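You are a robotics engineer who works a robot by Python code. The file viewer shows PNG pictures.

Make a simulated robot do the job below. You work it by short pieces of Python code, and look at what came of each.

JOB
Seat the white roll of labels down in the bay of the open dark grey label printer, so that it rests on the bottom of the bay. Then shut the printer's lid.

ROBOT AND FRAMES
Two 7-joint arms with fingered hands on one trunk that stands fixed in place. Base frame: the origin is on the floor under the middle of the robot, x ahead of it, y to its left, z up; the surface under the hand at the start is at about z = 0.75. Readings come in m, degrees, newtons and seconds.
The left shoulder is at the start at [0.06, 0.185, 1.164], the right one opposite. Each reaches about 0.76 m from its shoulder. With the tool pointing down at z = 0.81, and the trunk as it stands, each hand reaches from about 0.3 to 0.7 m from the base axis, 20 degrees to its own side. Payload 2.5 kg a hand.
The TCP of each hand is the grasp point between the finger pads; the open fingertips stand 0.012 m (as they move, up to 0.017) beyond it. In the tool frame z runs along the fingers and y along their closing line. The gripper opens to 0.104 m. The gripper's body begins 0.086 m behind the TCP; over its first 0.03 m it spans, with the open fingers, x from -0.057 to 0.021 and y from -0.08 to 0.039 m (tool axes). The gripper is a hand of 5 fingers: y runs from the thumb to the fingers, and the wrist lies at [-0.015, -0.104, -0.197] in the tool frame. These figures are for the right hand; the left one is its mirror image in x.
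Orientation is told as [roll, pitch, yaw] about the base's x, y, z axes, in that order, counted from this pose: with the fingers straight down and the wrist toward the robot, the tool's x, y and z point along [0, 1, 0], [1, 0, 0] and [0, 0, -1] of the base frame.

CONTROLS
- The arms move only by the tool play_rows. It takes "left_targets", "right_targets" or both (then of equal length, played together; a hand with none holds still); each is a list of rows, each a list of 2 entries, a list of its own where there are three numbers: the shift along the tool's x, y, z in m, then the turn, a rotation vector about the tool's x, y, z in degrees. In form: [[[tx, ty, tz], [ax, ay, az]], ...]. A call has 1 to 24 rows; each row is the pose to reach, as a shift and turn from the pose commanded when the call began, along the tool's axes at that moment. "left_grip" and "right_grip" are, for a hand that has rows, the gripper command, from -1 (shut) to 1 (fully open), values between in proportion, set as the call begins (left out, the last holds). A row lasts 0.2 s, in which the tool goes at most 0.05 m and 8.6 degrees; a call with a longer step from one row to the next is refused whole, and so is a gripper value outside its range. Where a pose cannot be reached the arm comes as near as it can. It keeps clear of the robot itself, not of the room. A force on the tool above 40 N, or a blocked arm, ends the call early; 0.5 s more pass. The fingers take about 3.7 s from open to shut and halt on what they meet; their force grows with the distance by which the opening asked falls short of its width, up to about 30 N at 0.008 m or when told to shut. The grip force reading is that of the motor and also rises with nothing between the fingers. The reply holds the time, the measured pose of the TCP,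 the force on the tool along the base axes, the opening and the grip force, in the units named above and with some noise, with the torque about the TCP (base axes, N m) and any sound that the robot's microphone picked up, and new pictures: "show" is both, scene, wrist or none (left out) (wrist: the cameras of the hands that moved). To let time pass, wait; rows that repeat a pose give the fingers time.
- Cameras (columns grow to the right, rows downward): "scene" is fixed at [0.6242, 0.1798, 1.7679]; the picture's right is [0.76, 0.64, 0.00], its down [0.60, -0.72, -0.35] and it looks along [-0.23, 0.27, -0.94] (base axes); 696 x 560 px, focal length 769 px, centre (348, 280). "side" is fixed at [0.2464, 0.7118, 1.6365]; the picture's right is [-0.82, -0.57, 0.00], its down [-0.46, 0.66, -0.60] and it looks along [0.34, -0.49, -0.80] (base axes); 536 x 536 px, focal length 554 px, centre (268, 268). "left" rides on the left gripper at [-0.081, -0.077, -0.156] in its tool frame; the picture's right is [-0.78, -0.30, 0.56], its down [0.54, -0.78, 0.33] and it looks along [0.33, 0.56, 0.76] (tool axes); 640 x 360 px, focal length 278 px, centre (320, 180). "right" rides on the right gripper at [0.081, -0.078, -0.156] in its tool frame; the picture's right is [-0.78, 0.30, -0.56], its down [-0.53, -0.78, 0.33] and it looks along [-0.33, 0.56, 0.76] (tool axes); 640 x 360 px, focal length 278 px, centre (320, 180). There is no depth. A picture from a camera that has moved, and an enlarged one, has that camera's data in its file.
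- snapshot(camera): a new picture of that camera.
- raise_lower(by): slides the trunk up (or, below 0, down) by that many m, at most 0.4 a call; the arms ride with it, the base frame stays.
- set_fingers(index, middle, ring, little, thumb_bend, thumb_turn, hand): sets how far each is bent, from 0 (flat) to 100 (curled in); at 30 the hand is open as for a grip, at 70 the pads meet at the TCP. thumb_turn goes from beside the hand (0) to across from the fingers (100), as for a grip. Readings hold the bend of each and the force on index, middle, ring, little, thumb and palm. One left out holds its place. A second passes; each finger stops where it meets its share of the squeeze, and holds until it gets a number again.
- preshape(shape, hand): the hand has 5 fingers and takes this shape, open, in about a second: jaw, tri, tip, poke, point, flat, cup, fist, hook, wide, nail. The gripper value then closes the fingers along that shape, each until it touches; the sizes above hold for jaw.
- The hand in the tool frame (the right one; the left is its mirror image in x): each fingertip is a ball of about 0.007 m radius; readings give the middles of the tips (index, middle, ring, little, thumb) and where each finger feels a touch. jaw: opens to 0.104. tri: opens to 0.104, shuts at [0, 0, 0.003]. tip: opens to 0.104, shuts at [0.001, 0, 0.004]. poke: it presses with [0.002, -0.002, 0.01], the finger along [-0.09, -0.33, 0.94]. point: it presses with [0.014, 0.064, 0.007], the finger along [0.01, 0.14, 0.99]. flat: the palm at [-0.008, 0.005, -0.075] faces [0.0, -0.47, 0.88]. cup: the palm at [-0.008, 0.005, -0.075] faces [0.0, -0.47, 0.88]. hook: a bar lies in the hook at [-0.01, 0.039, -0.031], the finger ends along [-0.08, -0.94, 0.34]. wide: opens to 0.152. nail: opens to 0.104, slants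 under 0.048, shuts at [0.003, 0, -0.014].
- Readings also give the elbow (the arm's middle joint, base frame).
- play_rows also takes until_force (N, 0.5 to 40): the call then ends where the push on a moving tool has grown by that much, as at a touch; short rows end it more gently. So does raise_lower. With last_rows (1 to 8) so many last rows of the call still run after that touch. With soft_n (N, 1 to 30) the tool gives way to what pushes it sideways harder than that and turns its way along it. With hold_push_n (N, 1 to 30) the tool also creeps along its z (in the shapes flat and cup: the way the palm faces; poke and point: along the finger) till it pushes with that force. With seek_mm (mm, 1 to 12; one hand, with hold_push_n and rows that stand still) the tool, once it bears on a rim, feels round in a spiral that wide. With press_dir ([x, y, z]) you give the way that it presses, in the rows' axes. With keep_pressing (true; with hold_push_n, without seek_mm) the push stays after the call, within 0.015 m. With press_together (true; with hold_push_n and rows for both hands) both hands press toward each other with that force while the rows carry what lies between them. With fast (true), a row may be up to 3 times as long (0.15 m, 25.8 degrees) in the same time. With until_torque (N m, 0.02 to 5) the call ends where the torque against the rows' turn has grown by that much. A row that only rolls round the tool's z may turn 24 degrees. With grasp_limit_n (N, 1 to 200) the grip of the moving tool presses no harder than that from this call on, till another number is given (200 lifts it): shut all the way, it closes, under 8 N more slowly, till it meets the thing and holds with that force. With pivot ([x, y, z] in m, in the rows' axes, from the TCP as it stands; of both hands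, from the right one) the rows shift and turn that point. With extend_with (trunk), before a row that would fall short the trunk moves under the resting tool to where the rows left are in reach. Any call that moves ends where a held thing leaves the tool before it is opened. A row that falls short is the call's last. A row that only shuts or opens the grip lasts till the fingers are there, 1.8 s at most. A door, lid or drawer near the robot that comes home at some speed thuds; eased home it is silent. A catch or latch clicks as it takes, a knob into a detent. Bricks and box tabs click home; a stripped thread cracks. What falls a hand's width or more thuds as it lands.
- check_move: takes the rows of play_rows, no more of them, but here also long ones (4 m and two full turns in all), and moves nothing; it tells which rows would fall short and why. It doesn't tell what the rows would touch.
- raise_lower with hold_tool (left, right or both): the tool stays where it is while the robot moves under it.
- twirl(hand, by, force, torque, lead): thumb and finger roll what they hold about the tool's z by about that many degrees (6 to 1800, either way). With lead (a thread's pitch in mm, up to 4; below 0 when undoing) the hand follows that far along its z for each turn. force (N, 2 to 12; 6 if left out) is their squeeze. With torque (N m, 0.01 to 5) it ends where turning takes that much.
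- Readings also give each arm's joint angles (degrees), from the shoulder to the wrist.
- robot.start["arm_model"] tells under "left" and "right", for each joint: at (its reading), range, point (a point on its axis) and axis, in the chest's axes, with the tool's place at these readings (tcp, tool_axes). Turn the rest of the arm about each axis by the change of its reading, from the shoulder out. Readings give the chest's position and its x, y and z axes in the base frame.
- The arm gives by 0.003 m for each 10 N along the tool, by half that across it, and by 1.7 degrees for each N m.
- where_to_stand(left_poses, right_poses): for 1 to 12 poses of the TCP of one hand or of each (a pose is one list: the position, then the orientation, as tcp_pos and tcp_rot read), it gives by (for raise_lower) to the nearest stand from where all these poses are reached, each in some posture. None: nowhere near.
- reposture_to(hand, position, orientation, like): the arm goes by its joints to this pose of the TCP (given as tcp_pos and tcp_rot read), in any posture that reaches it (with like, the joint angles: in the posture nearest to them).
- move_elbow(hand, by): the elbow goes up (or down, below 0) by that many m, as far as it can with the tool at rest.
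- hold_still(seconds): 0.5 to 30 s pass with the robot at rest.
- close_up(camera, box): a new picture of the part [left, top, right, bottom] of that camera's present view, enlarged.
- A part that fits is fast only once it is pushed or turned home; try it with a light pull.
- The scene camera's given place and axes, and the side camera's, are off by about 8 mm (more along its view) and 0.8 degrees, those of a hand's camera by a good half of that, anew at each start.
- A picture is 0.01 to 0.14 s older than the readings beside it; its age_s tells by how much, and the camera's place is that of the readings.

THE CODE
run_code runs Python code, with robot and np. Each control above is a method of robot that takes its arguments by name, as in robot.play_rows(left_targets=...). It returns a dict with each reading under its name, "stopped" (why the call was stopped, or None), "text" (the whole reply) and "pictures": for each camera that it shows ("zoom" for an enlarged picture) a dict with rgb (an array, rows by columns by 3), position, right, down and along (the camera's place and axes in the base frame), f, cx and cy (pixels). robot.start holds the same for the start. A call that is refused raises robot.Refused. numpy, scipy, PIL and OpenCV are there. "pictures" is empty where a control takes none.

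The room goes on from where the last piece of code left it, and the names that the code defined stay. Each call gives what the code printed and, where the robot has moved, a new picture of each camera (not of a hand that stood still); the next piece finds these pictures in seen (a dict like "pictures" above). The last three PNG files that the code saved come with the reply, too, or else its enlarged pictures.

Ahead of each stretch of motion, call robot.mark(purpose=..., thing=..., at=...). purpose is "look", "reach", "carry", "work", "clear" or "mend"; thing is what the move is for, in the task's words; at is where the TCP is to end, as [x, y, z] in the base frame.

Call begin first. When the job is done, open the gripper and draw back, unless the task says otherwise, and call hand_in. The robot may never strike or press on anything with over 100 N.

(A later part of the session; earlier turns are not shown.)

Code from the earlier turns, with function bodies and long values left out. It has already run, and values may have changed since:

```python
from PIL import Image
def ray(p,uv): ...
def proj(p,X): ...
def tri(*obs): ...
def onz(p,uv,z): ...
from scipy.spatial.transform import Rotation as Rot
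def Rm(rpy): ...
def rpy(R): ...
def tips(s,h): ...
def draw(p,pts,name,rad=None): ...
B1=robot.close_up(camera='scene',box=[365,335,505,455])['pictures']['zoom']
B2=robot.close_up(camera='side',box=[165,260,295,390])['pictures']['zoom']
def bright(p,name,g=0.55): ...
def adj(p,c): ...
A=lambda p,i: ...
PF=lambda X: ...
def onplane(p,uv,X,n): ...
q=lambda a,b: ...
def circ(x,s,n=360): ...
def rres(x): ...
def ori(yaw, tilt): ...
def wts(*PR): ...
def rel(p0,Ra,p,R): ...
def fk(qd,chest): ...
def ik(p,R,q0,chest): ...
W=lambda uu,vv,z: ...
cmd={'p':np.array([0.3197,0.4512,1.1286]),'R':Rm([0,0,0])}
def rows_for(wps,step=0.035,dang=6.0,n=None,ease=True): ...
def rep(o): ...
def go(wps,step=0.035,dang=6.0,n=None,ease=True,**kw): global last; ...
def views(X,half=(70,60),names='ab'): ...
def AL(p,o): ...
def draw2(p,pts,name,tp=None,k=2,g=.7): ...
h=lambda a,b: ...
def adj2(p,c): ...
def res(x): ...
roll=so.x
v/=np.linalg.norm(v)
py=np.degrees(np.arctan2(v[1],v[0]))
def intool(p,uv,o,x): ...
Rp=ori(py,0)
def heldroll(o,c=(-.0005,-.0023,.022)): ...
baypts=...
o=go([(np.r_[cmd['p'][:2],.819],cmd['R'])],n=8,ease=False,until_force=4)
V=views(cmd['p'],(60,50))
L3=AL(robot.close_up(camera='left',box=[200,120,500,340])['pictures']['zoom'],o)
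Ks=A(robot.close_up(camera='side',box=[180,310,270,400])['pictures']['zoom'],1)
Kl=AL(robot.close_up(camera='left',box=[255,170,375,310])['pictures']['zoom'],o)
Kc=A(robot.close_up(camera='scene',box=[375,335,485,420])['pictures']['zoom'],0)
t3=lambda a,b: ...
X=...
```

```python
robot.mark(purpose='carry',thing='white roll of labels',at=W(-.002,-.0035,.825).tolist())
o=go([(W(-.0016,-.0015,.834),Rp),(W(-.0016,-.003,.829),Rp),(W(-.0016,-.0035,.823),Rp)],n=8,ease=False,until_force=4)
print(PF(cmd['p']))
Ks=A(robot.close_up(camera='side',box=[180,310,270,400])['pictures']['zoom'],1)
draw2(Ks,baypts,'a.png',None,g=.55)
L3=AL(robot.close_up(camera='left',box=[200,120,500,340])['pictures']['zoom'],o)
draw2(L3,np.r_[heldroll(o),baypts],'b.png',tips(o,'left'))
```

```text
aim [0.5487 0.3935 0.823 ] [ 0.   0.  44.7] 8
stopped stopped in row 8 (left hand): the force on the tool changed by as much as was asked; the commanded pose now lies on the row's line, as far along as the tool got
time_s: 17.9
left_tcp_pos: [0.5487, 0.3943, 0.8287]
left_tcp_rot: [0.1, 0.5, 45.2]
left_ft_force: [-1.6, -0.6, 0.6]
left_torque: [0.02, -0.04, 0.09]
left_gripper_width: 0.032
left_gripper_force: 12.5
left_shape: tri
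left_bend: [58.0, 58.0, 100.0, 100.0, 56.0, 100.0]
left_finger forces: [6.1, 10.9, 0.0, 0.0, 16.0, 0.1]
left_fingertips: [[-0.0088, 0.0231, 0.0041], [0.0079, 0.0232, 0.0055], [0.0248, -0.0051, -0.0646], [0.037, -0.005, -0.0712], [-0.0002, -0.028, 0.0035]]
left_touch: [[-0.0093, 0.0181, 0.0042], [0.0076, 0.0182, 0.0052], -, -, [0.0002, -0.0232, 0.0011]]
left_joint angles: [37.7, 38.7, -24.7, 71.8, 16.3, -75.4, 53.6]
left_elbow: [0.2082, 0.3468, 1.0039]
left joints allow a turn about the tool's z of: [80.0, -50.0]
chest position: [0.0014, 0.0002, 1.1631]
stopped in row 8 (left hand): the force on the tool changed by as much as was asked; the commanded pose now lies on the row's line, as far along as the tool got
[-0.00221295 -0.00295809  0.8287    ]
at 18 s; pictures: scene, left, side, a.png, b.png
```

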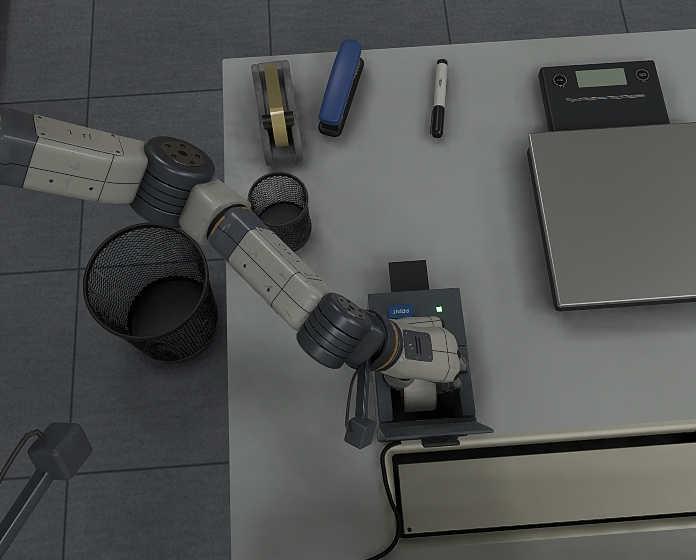

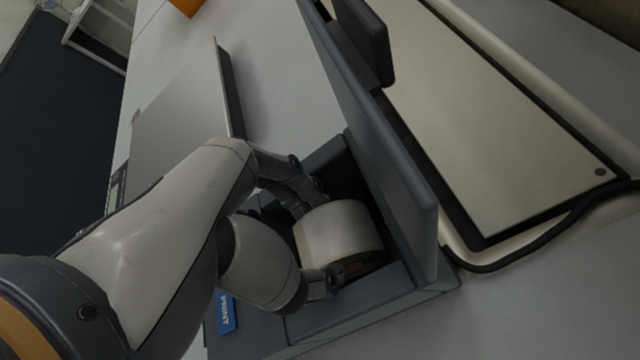

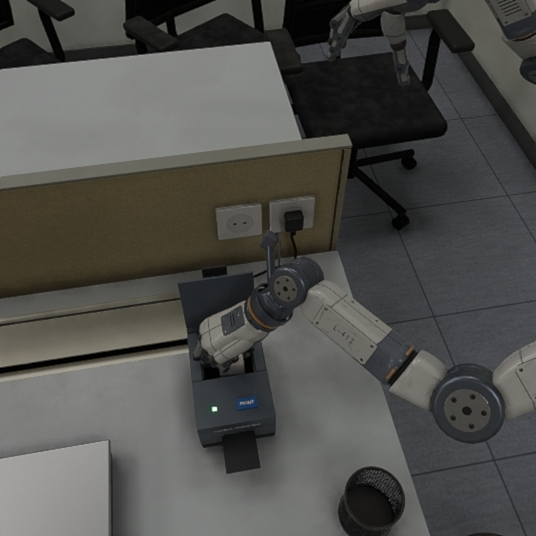

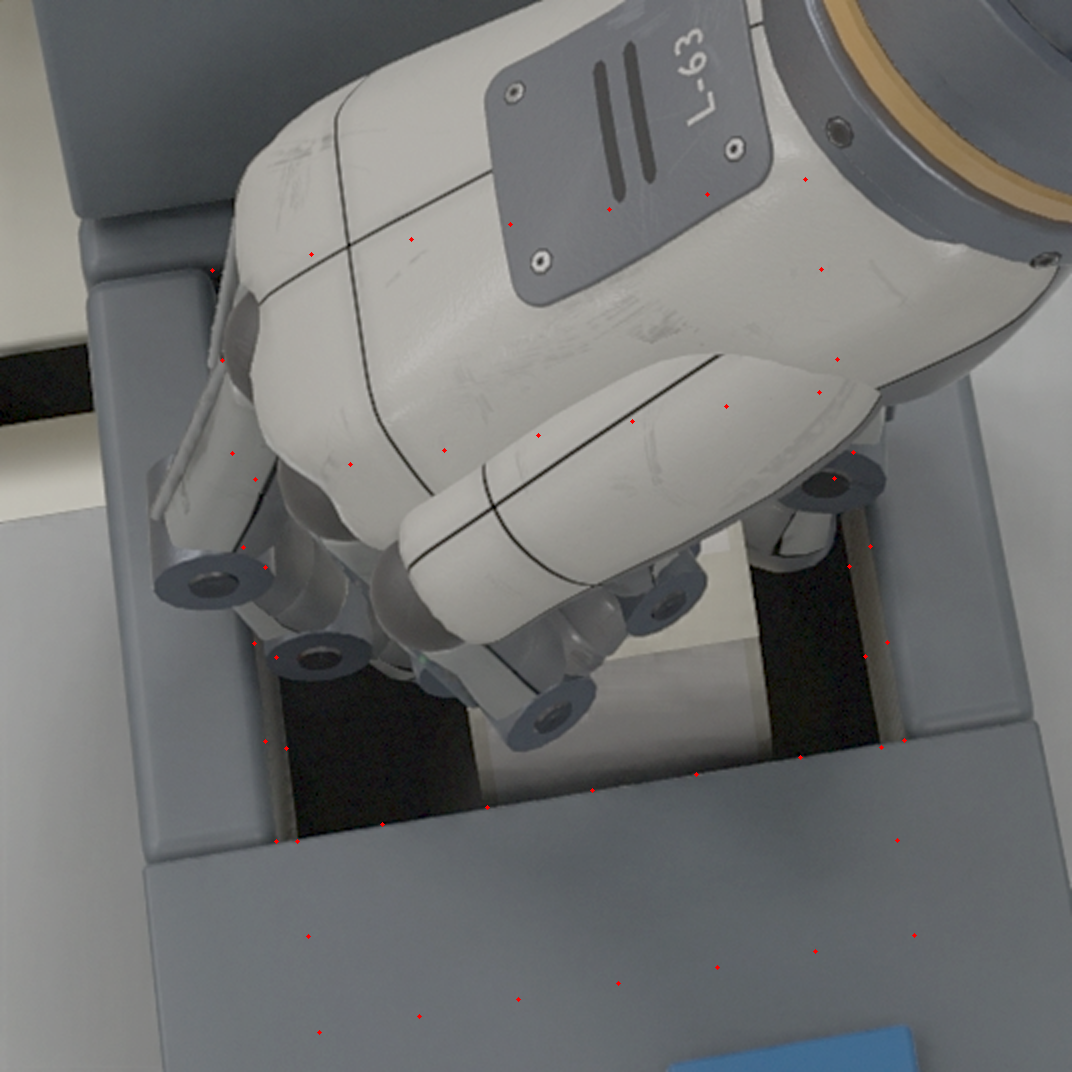

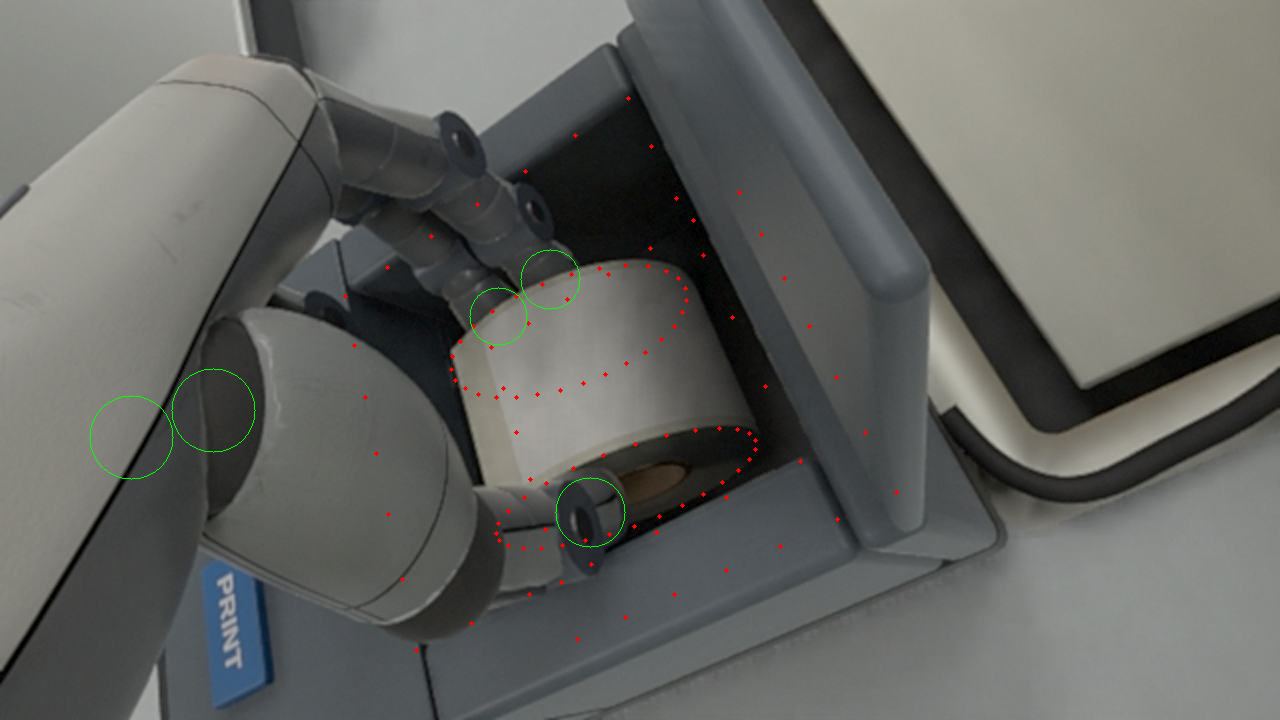

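```python
robot.mark(purpose='clear',thing='white roll of labels',at=W(-.002,-.003,.833).tolist())
o=go([(W(-.002,-.003,.833),Rp)],n=4,ease=False,left_grip=-0.18)
Kc=A(robot.close_up(camera='scene',box=[370,335,490,432])['pictures']['zoom'],0)
def seated(uu=-.002,vv=-.005,z=.8035,yaw=None):
    x=roll.copy();x[:3]=W(uu,vv,z);x[3]=np.radians(py if yaw is None else yaw);return np.r_[circ(x,1,30),circ(x,-1,30)]
draw2(Kc,np.r_[seated(),baypts],'a.png',None,g=.55)
L3=AL(robot.close_up(camera='left',box=[200,120,500,340])['pictures']['zoom'],o)
draw2(L3,np.r_[seated(),baypts],'b.png',tips(o,'left'))
```

```text
aim [0.5488 0.3941 0.833 ] [ 0.   0.  44.7] 4
stopped None
time_s: 19.2
left_tcp_pos: [0.5482, 0.3938, 0.8334]
left_tcp_rot: [0.0, -0.3, 44.4]
left_ft_force: [1.3, 1.2, 1.5]
left_torque: [0.05, -0.06, -0.01]
left_gripper_width: 0.0402
left_gripper_force: 0.0
left_shape: tri
left_bend: [54.0, 54.0, 100.0, 100.0, 54.0, 100.0]
left_finger forces: [0.0, 2.1, 0.0, 0.1, 3.2, 0.1]
left_fingertips: [[-0.0087, 0.0274, 0.0035], [0.0083, 0.0271, 0.0042], [0.0248, -0.0051, -0.0646], [0.037, -0.005, -0.0712], [0.0001, -0.0293, 0.0031]]
left_touch: [-, [0.0081, 0.0447, -0.0003], -, -, [0.0001, -0.0394, -0.0013]]
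left_joint angles: [37.4, 39.4, -24.5, 73.3, 16.6, -75.5, 53.1]
left_elbow: [0.2025, 0.3484, 1.004]
left joints allow a turn about the tool's z of: [80.0, -60.0]
chest position: [0.0015, 0.0003, 1.1632]
at 19 s; pictures: scene, left, side, a.png, b.png
```

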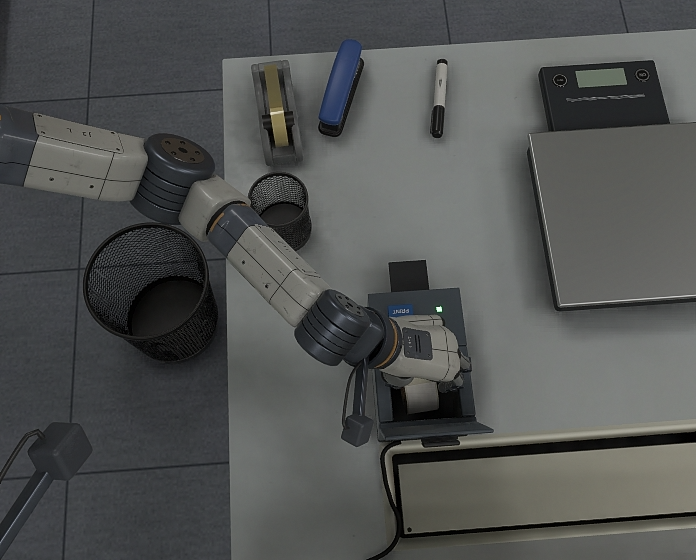

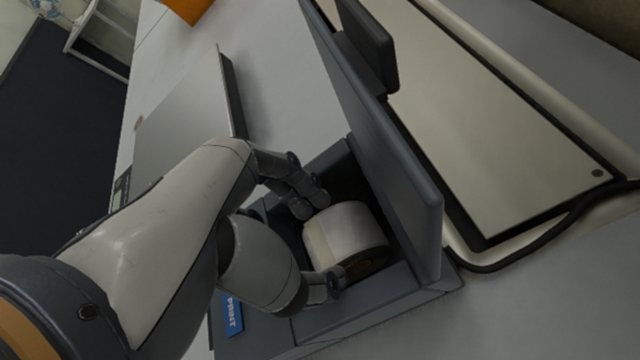

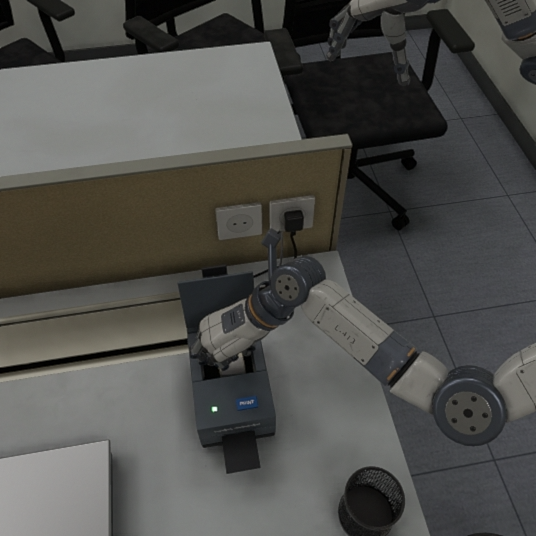

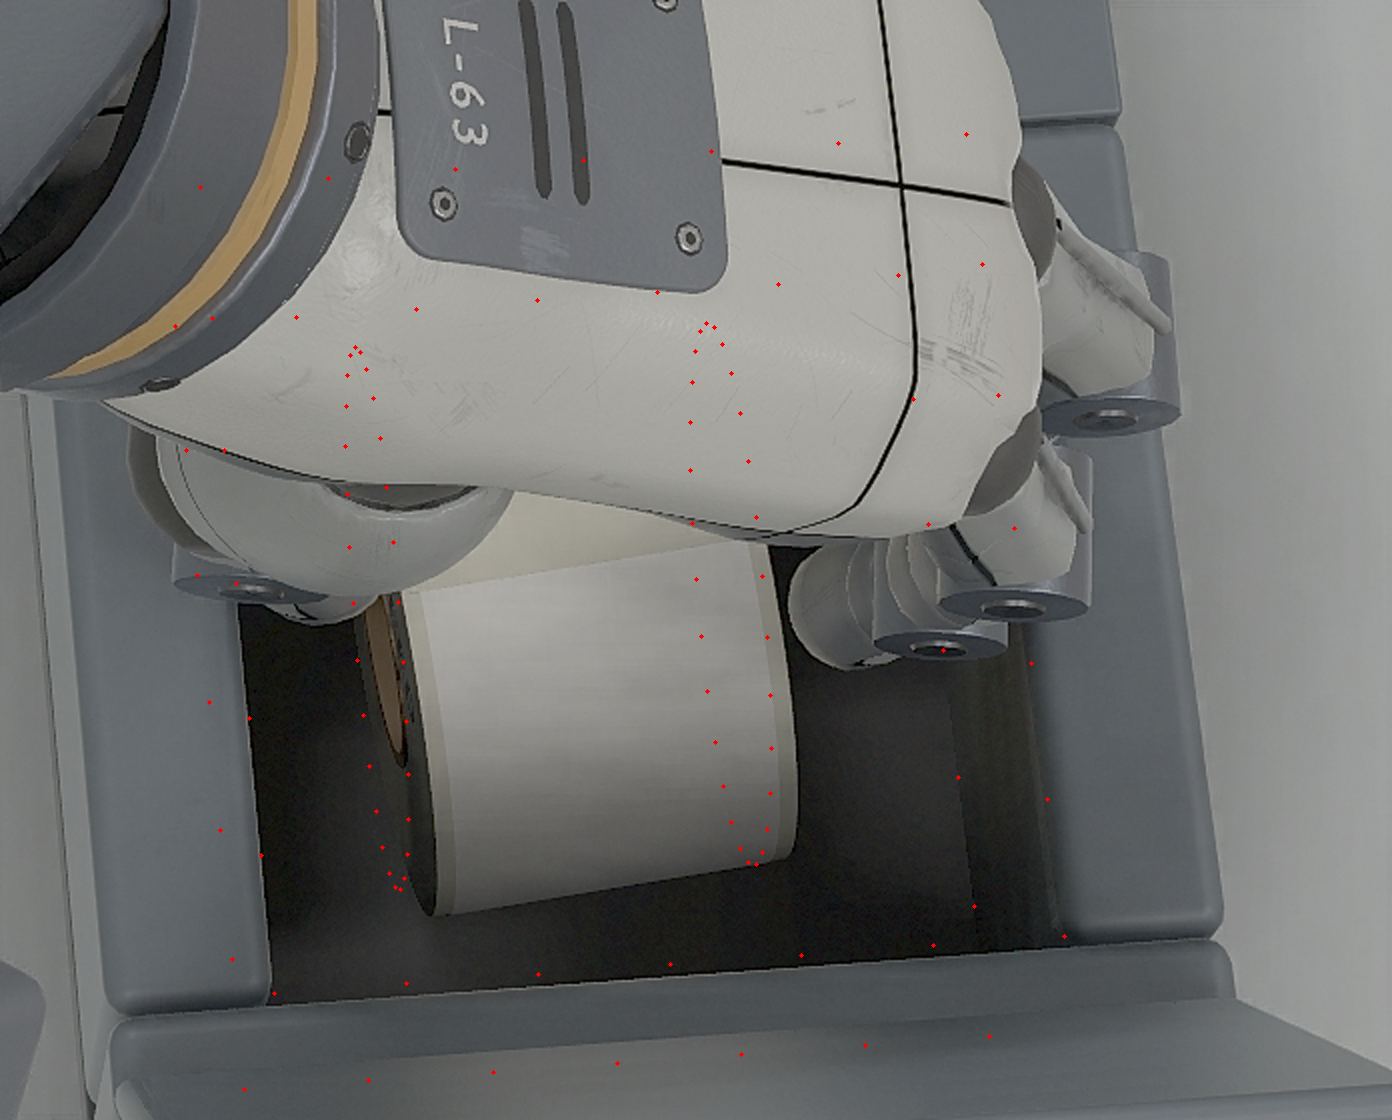

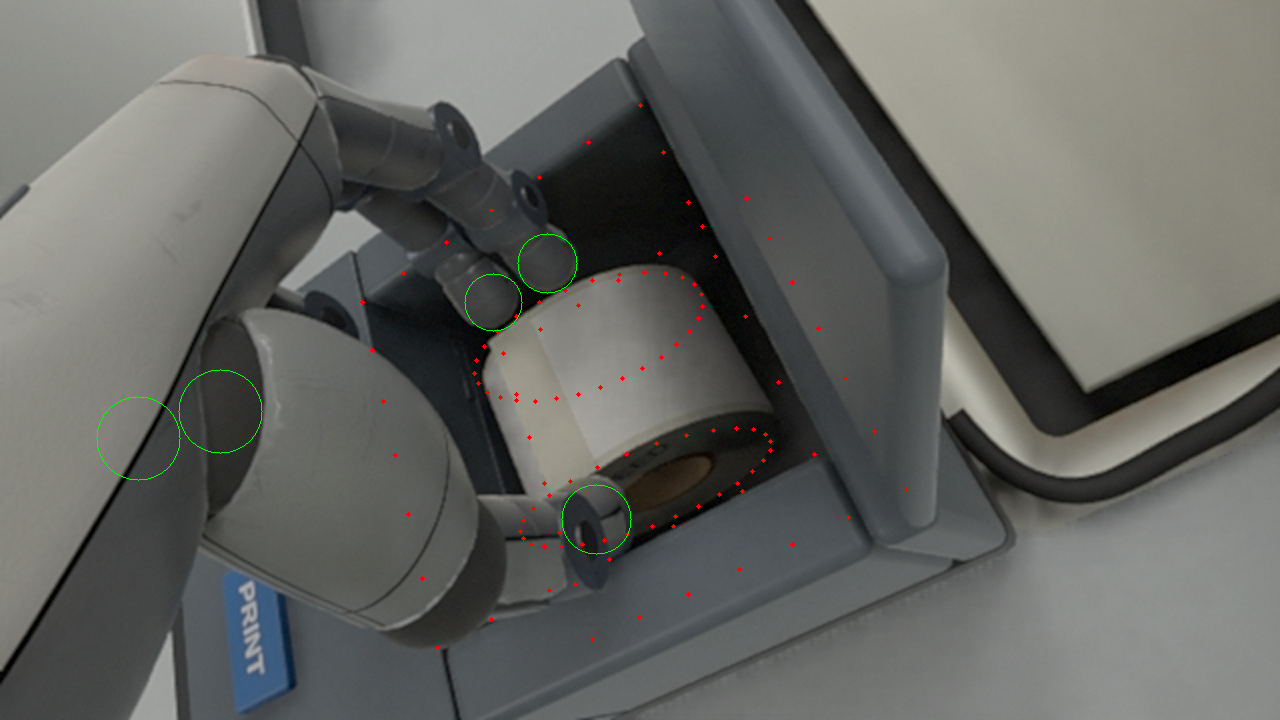

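```python
L4=AL(robot.close_up(camera='left',box=[290,0,500,310])['pictures']['zoom'],o)
draw2(L4,[W(.078,-.0585,.9345),W(.0526,-.0585,.840),W(.0905,-.0185,.9455),W(.044,-.059,.835)],'a.png',None,k=3,g=.5)
```

```text
at 19 s; pictures: a.png
```

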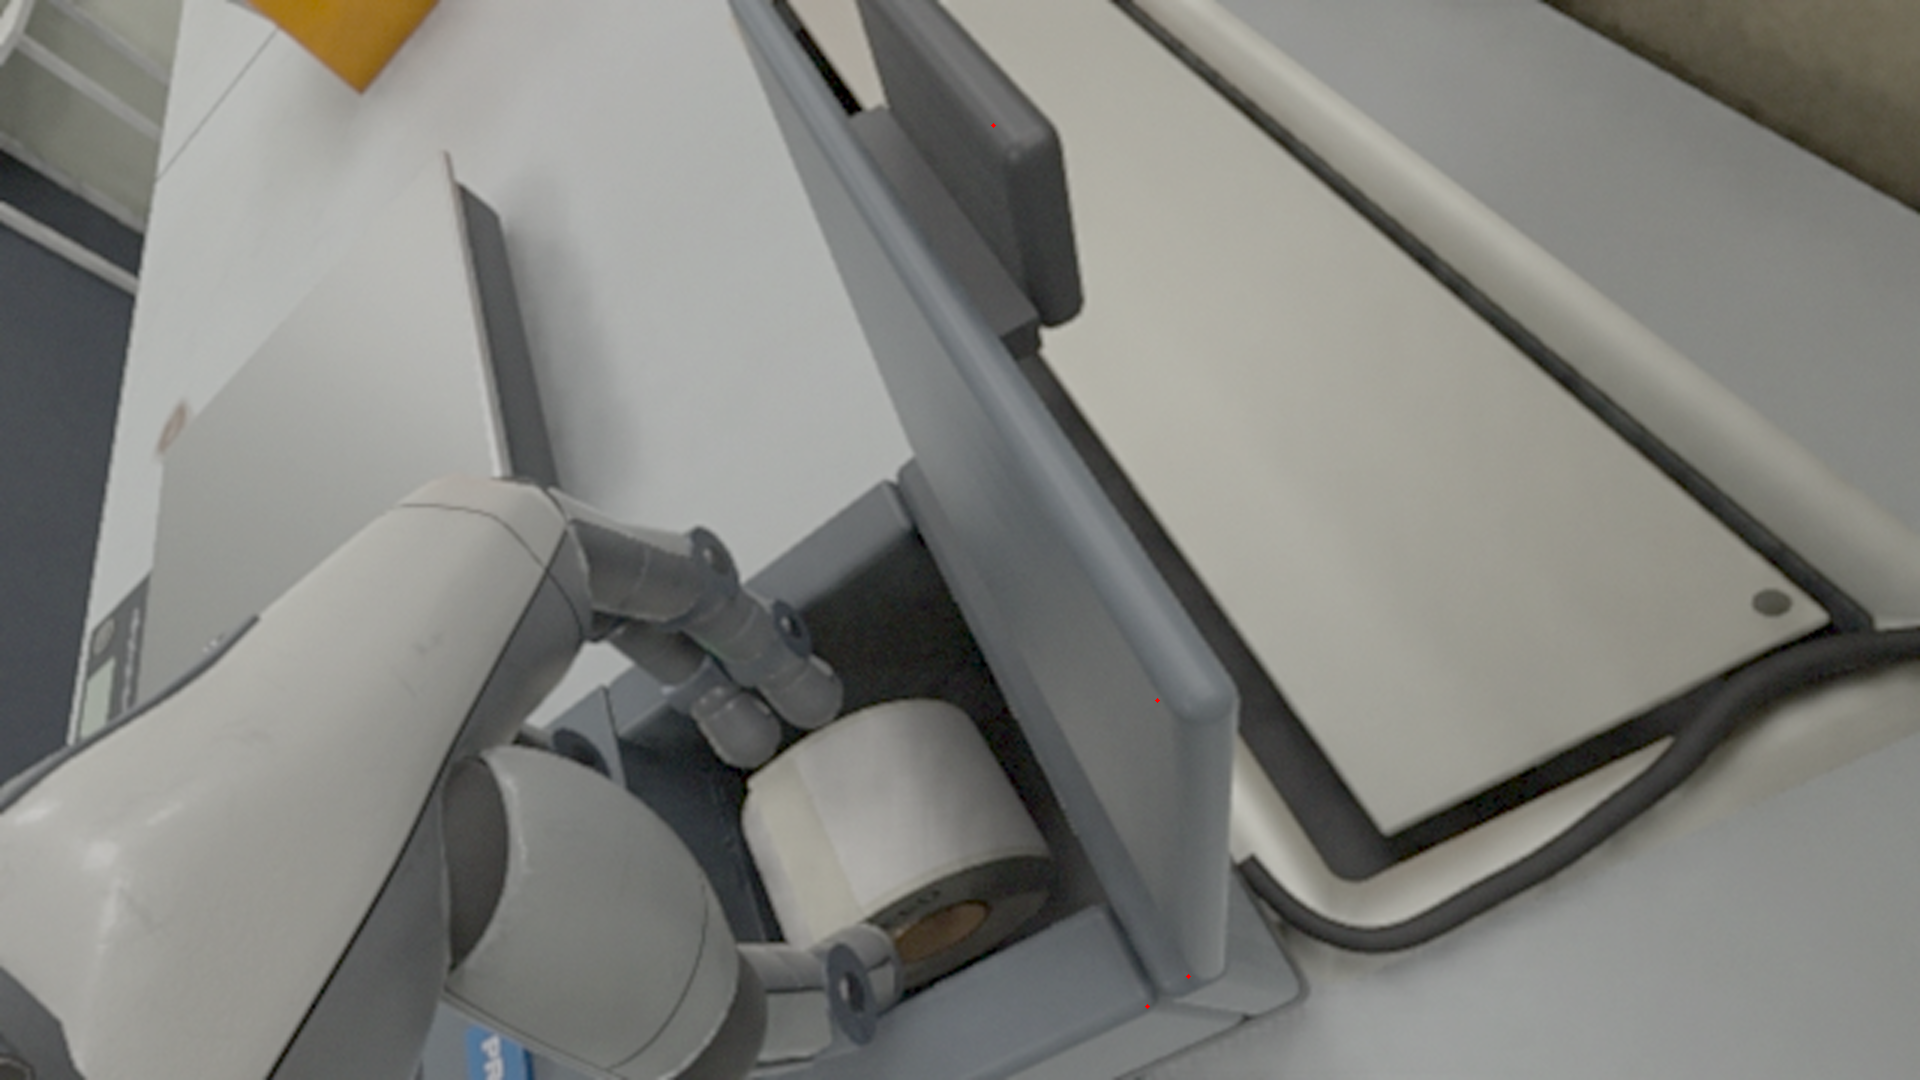

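```python
for n,uv,vv in[('tab top in',(1005,155),-.02),('tab top out',(1055,130),-.02),('tab bot out',(1084,315),-.02),('tab bot in',(1045,330),-.02),('post bot',(1040,352),-.02),('lid top in',(1175,720),-.059),('lid top out',(1238,700),-.059),('lid bot in',(1178,985),-.059),('lid bot out',(1224,972),-.059)]:
    print(n,PF(onplane(L4,t3(*uv),W(0,vv,0),v)).round(4))
b1,b2=A(B1,0),A(B2,1)
print('tab',PF(tri((b1,q(445,770)),(b2,q(378,34)),(L4,t3(1018,148)))[0]).round(4),'lid',PF(tri((b1,q(174,717)),(b2,q(541,74)),(L4,t3(1190,700)))[0]).round(4))
hu,hz=.054,.838
def lidpt(th,s,n,vv=0):
    t=np.radians(th);return W(hu-s*np.cos(t)+n*np.sin(t),vv,hz+s*np.sin(t)+n*np.cos(t))
def ori2(yaw,tilt,pitch): return ori(yaw,tilt)@Rot.from_rotvec([np.radians(pitch),0,0]).as_matrix()
def pushpose(th,n,s=.102,vv=.003):
    R=ori2(py,np.interp(th,[0,80,105],[0,12,12]),np.interp(th,[0,80],[0,-8]))
    return lidpt(th,s,n,vv)-R@[.008,.007,.004],R
qd=np.array(o['left_joint angles']);ch=np.array(o['chest position'])
pb,Rb=pushpose(105,.034)
seq=[(W(-.002,-.003,.88),Rp),(W(.03,-.003,.97),ori2(py,5,-4)),(pb+[0,0,.05],Rb),(pb,Rb)]+[pushpose(t,.022) for t in(90,70,45,20,0)]
for p,R in seq:
    qd,e=ik(p,R,qd,ch);pt=fk(qd,ch)[2];print(PF(p).round(3),qd.round(0),round(e,1),'wrist',PF(pt[5]).round(3),'cam',PF(p+R@[-.081,-.077,-.156]).round(3),'knuck',PF(p+R@[.025,.018,-.028]).round(3),PF(p+R@[.04,.008,-.032]).round(3))
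print(robot.check_move(left_targets=[rel(cmd['p'],cmd['R'],p,R) for p,R in seq])['text'])
```

```text
tab top in [ 0.09   -0.02    0.9439]
tab top out [ 0.0938 -0.02    0.9427]
tab bot out [ 0.0891 -0.02    0.9247]
tab bot in [ 0.0857 -0.02    0.9262]
post bot [ 0.0844 -0.02    0.9243]
lid top in [ 0.078  -0.059   0.9314]
lid top out [ 0.0818 -0.059   0.929 ]
lid bot in [ 0.0507 -0.059   0.84  ]
lid bot out [ 0.0563 -0.059   0.8334]
tab [ 0.0912 -0.0194  0.9439] lid [ 0.0791 -0.0591  0.9344]
[-0.002 -0.003  0.88 ] [ 41.  41. -23.  78.  19. -83.  52.] 0.0 wrist [-0.017 -0.107  1.077] cam [ 0.079 -0.08   1.036] knuck [-0.027  0.015  0.908] [-0.042  0.005  0.912]
[ 0.03  -0.003  0.97 ] [ 56.  37. -29.  77.  13. -96.  48.] 0.0 wrist [ 0.032 -0.121  1.16 ] cam [ 0.124 -0.091  1.113] knuck [0.008 0.013 1.001] [-0.007  0.003  1.006]
[ 0.122 -0.004  0.979] [ 71.  18. -40.  50.   2. -91.  49.] 0.0 wrist [ 0.145 -0.135  1.159] cam [ 0.231 -0.102  1.103] knuck [0.104 0.009 1.014] [ 8.900e-02 -1.000e-03  1.019e+00]
[ 0.122 -0.004  0.929] [ 66.  18. -41.  49.   1. -86.  53.] 0.0 wrist [ 0.145 -0.135  1.109] cam [ 0.231 -0.102  1.053] knuck [0.104 0.009 0.964] [ 0.089 -0.001  0.969]
[ 0.084 -0.004  0.941] [ 61.  25. -39.  63.   4. -91.  51.] 0.0 wrist [ 0.107 -0.135  1.121] cam [ 0.194 -0.102  1.065] knuck [0.066 0.009 0.976] [ 0.052 -0.001  0.982]
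[ 0.048 -0.004  0.943] [ 56.  32. -35.  73.   7. -94.  50.] 0.0 wrist [ 0.067 -0.132  1.126] cam [ 0.154 -0.1    1.071] knuck [0.029 0.01  0.977] [ 0.015 -0.     0.982]
[ 0.006 -0.004  0.928] [ 48.  40. -29.  81.  14. -92.  50.] 0.0 wrist [ 0.013 -0.124  1.117] cam [ 0.104 -0.093  1.067] knuck [-0.016  0.011  0.96 ] [-0.03   0.001  0.965]
[-0.026 -0.004  0.897] [ 39.  45. -23.  84.  19. -86.  51.] 0.0 wrist [-0.031 -0.115  1.091] cam [ 0.063 -0.087  1.046] knuck [-0.05   0.013  0.927] [-0.064  0.003  0.931]
[-0.04  -0.004  0.864] [ 33.  47. -20.  82.  22. -80.  52.] 0.0 wrist [-0.055 -0.108  1.061] cam [ 0.041 -0.081  1.02 ] knuck [-0.065  0.014  0.892] [-0.08   0.004  0.896]
every row is in reach
left fingertips at the last pose, as now bent (base frame): [[0.548, 0.433, 0.86], [0.536, 0.445, 0.86], [0.5, 0.434, 0.929], [0.491, 0.442, 0.935], [0.5, 0.399, 0.861]]
at 19 s; pictures: scene, side
```

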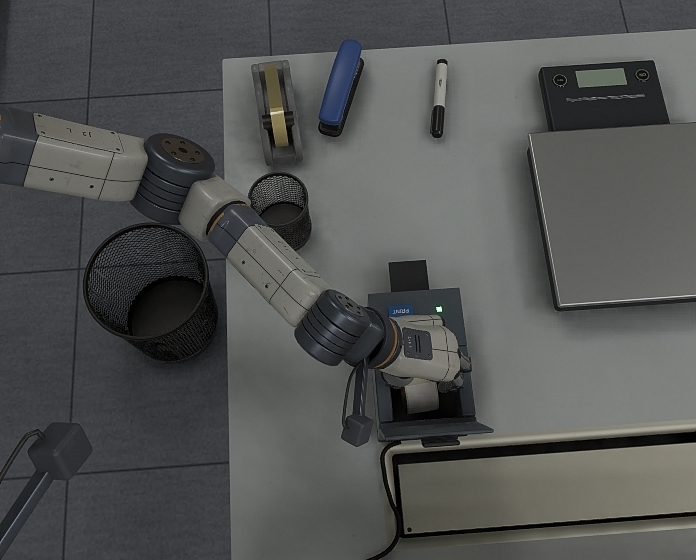

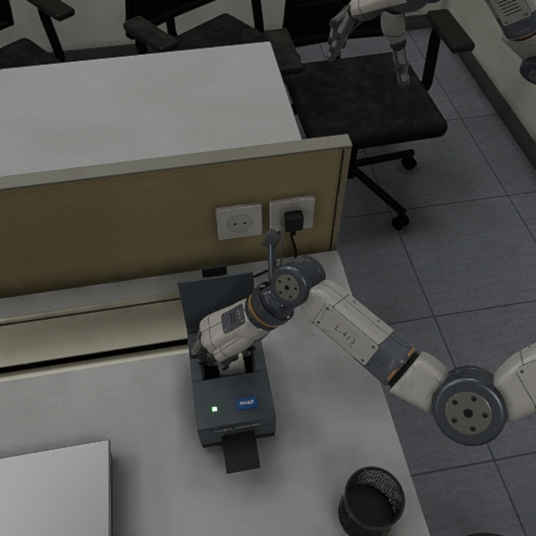

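```python
def pushpose(th,n,s=.102,vv=.004):
    R=ori2(py,np.interp(th,[0,80,105],[0,8,8]),np.interp(th,[0,80],[0,-6]))
    return lidpt(th,s,n,vv)-R@[.008,.007,.004],R
pb,Rb=pushpose(105,.030)
print(PF(pb),PF(pb+Rb@[-.081,-.077,-.156]))
robot.mark(purpose='clear',thing='white roll of labels',at=W(-.002,-.003,.875).tolist())
o=go([(W(-.002,-.003,.875),Rp)],n=3)
if not o['stopped'] and max(o['left_finger forces'])<1:
    robot.mark(purpose='reach',thing="printer's lid",at=pb.tolist())
    o=go([(W(.012,-.003,.945),ori2(py,2,-2)),(W(.055,-.003,.978),ori2(py,5,-4)),(W(.102,-.003,.976),ori2(py,7.5,-5.7)),(W(.119,-.003,.955),Rb),(pb,Rb)],step=.024,left_grip=-1,grasp_limit_n=10)
Ks=A(robot.close_up(camera='side',box=[130,210,330,410])['pictures']['zoom'],1)
draw2(Ks,seated(),'a.png',tips(o,'left'),g=.55)
Kc=A(robot.close_up(camera='scene',box=[350,320,560,490])['pictures']['zoom'],0)
draw2(Kc,seated(),'b.png',tips(o,'left'),g=.55)
```

```text
[ 0.11775127 -0.00337977  0.93086127] [ 0.21843489 -0.09626439  1.06525344]
aim [0.5488 0.3941 0.875 ] [ 0.   0.  44.7] 3
stopped None
time_s: 20.4
left_tcp_pos: [0.5491, 0.3929, 0.876]
left_tcp_rot: [0.0, -0.1, 44.3]
left_ft_force: [0.7, 0.5, 0.8]
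left_torque: [-0.04, 0.02, -0.01]
left_gripper_width: 0.0439
left_gripper_force: 0.1
left_shape: tri
left_bend: [53.0, 53.0, 98.0, 99.0, 52.0, 100.0]
left_finger forces: [0.1, 0.0, 0.0, 0.0, 0.0, 0.0]
left_fingertips: [[-0.0087, 0.0274, 0.0035], [0.0075, 0.0292, 0.0037], [0.0248, -0.0057, -0.0602], [0.0362, -0.0081, -0.0671], [-0.0004, -0.0315, 0.0037]]
left_joint angles: [40.6, 40.7, -23.3, 77.1, 18.4, -82.0, 51.1]
left_elbow: [0.211, 0.3546, 1.0151]
left joints allow a turn about the tool's z of: [90.0, -60.0]
chest position: [0.0015, 0.0003, 1.1632]
aim [0.6328 0.3088 0.9309] [ 8.  -5.9 43.9] 13
stopped None
time_s: 23.5
left_tcp_pos: [0.6322, 0.309, 0.93]
left_tcp_rot: [7.6, -5.9, 43.8]
left_ft_force: [-0.1, -0.8, -0.3]
left_torque: [0.0, 0.01, -0.05]
left_gripper_width: 0.0
left_gripper_force: 3.1
left_shape: tri
left_bend: [71.0, 71.0, 98.0, 100.0, 70.0, 100.0]
left_finger forces: [0.1, 0.0, 0.0, 0.0, 0.0, 0.0]
left_fingertips: [[-0.0081, 0.0038, 0.0042], [0.0082, 0.0027, 0.0036], [0.0248, -0.0057, -0.0602], [0.0355, -0.0071, -0.0658], [0.0004, -0.0061, 0.0024]]
left_joint angles: [63.9, 19.8, -36.7, 52.6, 3.3, -85.5, 52.3]
left_elbow: [0.2991, 0.266, 1.064]
left joints allow a turn about the tool's z of: [80.0, -20.0]
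chest position: [0.0015, 0.0003, 1.1632]
at 23 s; pictures: scene, left, side, a.png, b.png
```

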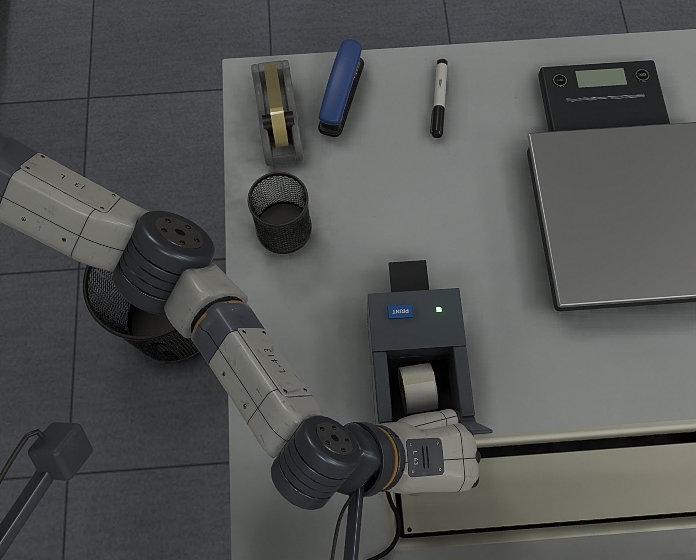

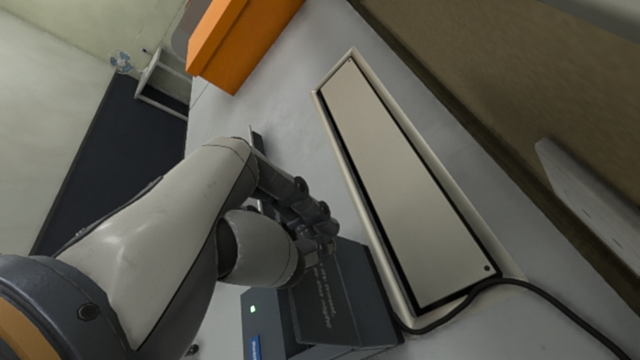

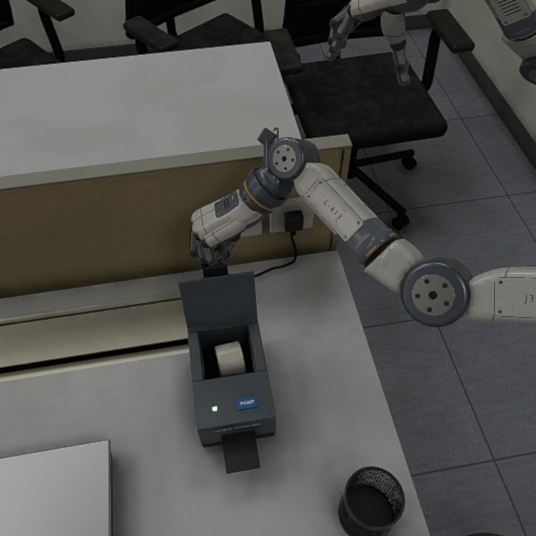

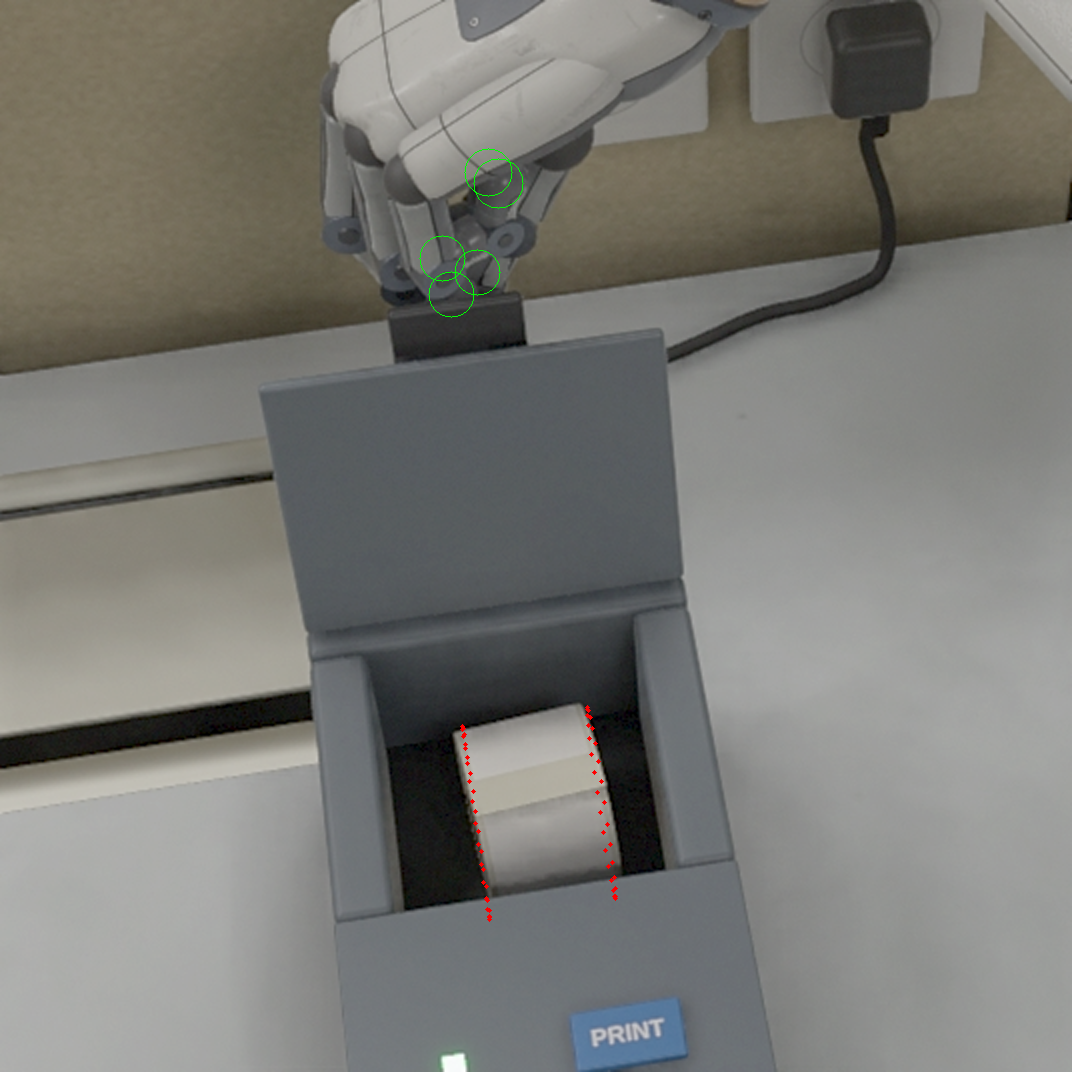

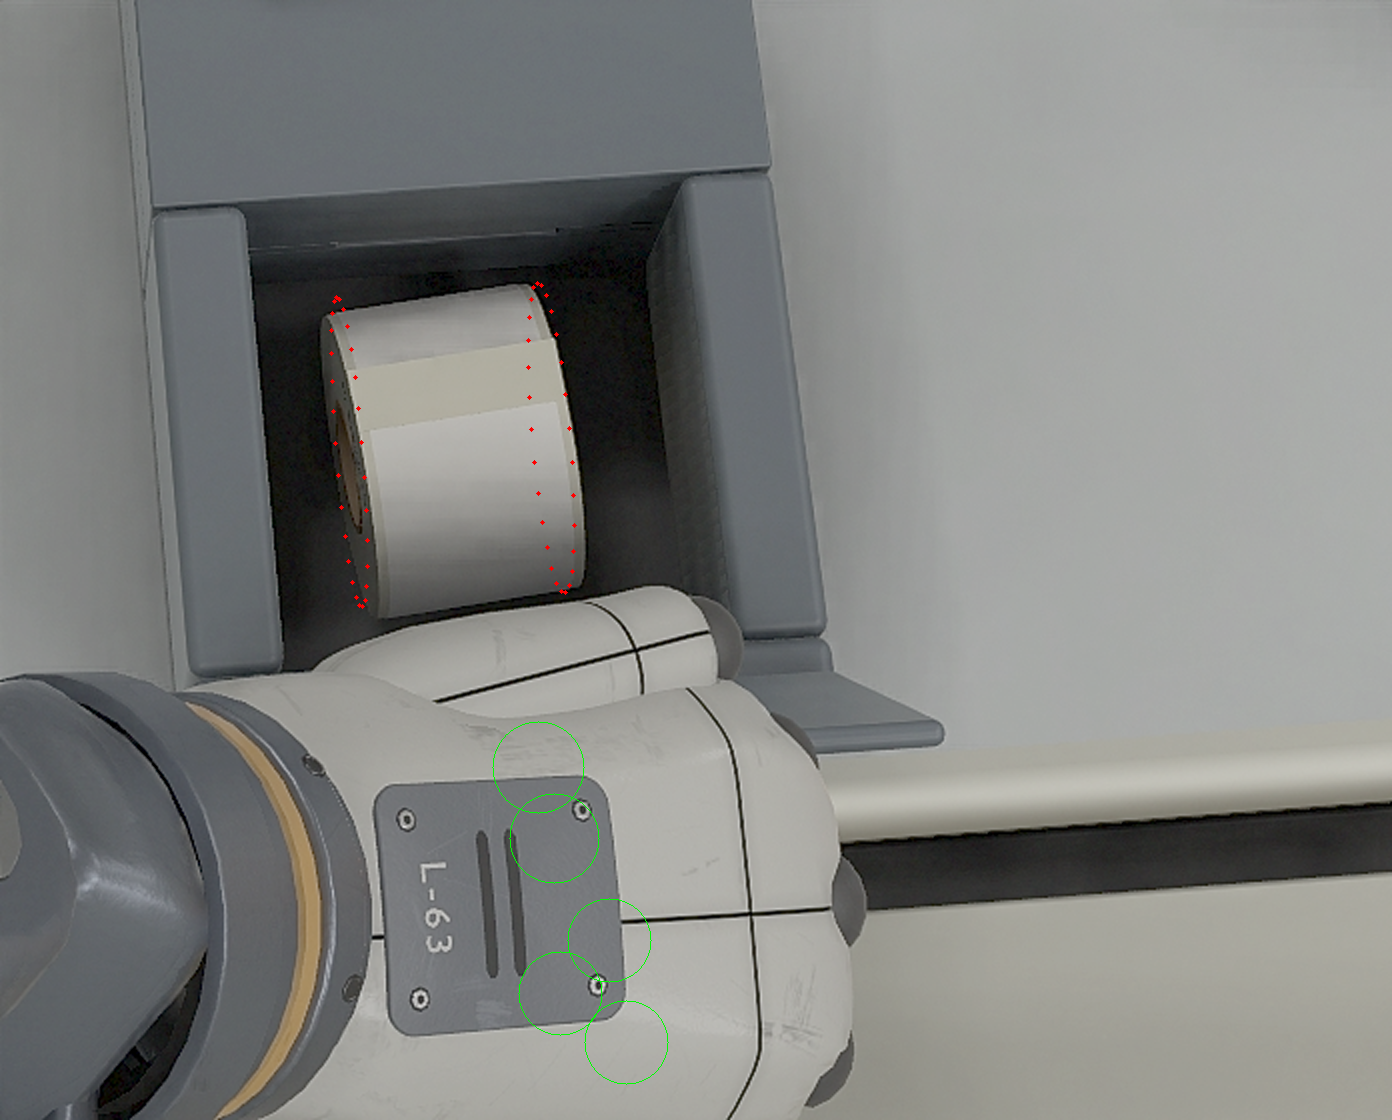

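```python
p=robot.close_up(camera='left',box=[270,235,400,350])['pictures']['zoom']
im=(255*np.clip(p['rgb']/110.,0,1)**.8).astype(np.uint8)
Image.fromarray(im).resize((1600,900),Image.BICUBIC).rotate(75,expand=False).save('a.png')
```

```text
at 23 s; pictures: a.png
```

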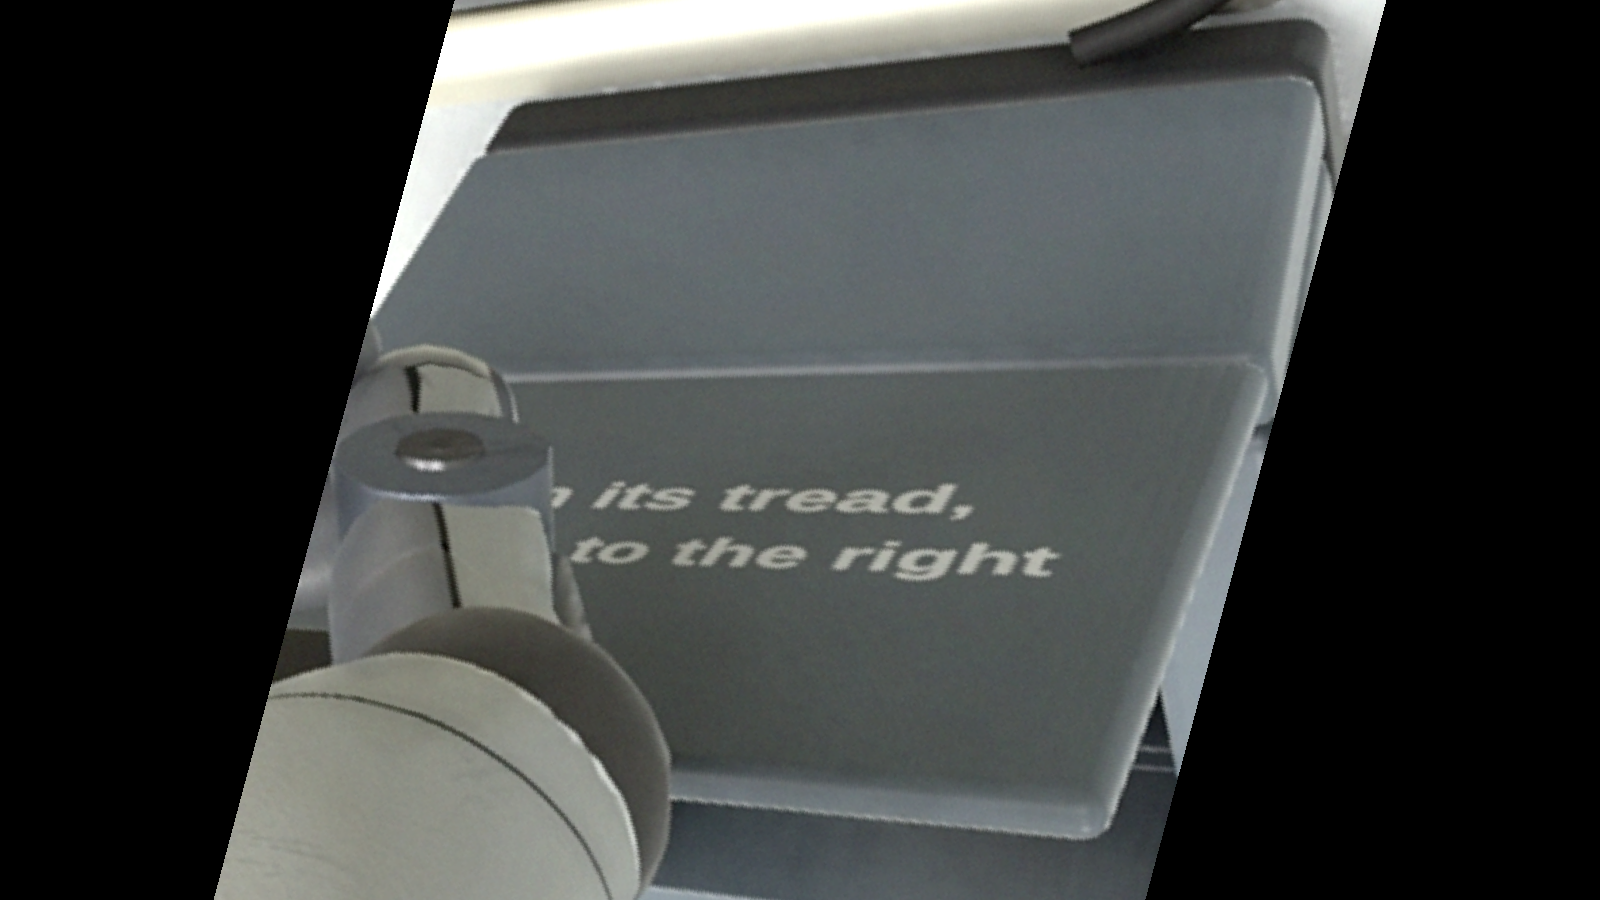

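```python
pe,Re=pushpose(0,.019,s=.105,vv=.006)
robot.mark(purpose='work',thing="printer's lid",at=pe.tolist())
o=go([pushpose(t,.019,s=np.interp(t,[0,60],[.105,.102]),vv=np.interp(t,[0,100],[.006,.004])) for t in (102,90,78,66,54,42,30,20,10)],n=20)
print(PF(np.array(o['left_tcp_pos'])))
def lidout(th): return np.array([lidpt(th,s,.002,b) for s in np.linspace(0,.099,6) for b in(-.059,.059)]+[lidpt(th,s,.0113,b) for s in(.093,.113) for b in(-.02,.02)])
Ks=A(robot.close_up(camera='side',box=[160,290,310,440])['pictures']['zoom'],1)
draw2(Ks,lidout(10),'a.png',tips(o,'left'),g=.55)
L5=AL(robot.close_up(camera='left',box=[200,120,500,360])['pictures']['zoom'],o)
draw2(L5,lidout(10),'b.png',tips(o,'left'),g=.55)
```

```text
aim [0.525  0.4206 0.8786] [ 1.  -0.7 44.7] 20
stopped None
time_s: 27.8
left_tcp_pos: [0.5258, 0.4212, 0.8775]
left_tcp_rot: [0.9, -0.6, 44.4]
left_ft_force: [0.8, 0.3, 0.4]
left_torque: [0.01, -0.01, 0.02]
left_gripper_width: 0.0
left_gripper_force: 2.8
left_shape: tri
left_bend: [71.0, 71.0, 99.0, 100.0, 70.0, 100.0]
left_finger forces: [0.0, 0.0, 0.0, 0.1, 0.0, 0.1]
left_fingertips: [[-0.0081, 0.0038, 0.0042], [0.0082, 0.0027, 0.0036], [0.0251, -0.0066, -0.0606], [0.0366, -0.0069, -0.0664], [0.0004, -0.0061, 0.0024]]
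left_joint angles: [35.5, 46.4, -20.5, 82.1, 21.6, -81.6, 50.7]
left_elbow: [0.187, 0.3773, 1.0204]
left joints allow a turn about the tool's z of: [90.0, -70.0]
chest position: [0.0015, 0.0004, 1.1633]
[-3.74401292e-02 -2.99953361e-04  8.77500000e-01]
at 28 s; pictures: scene, left, side, a.png, b.png
```

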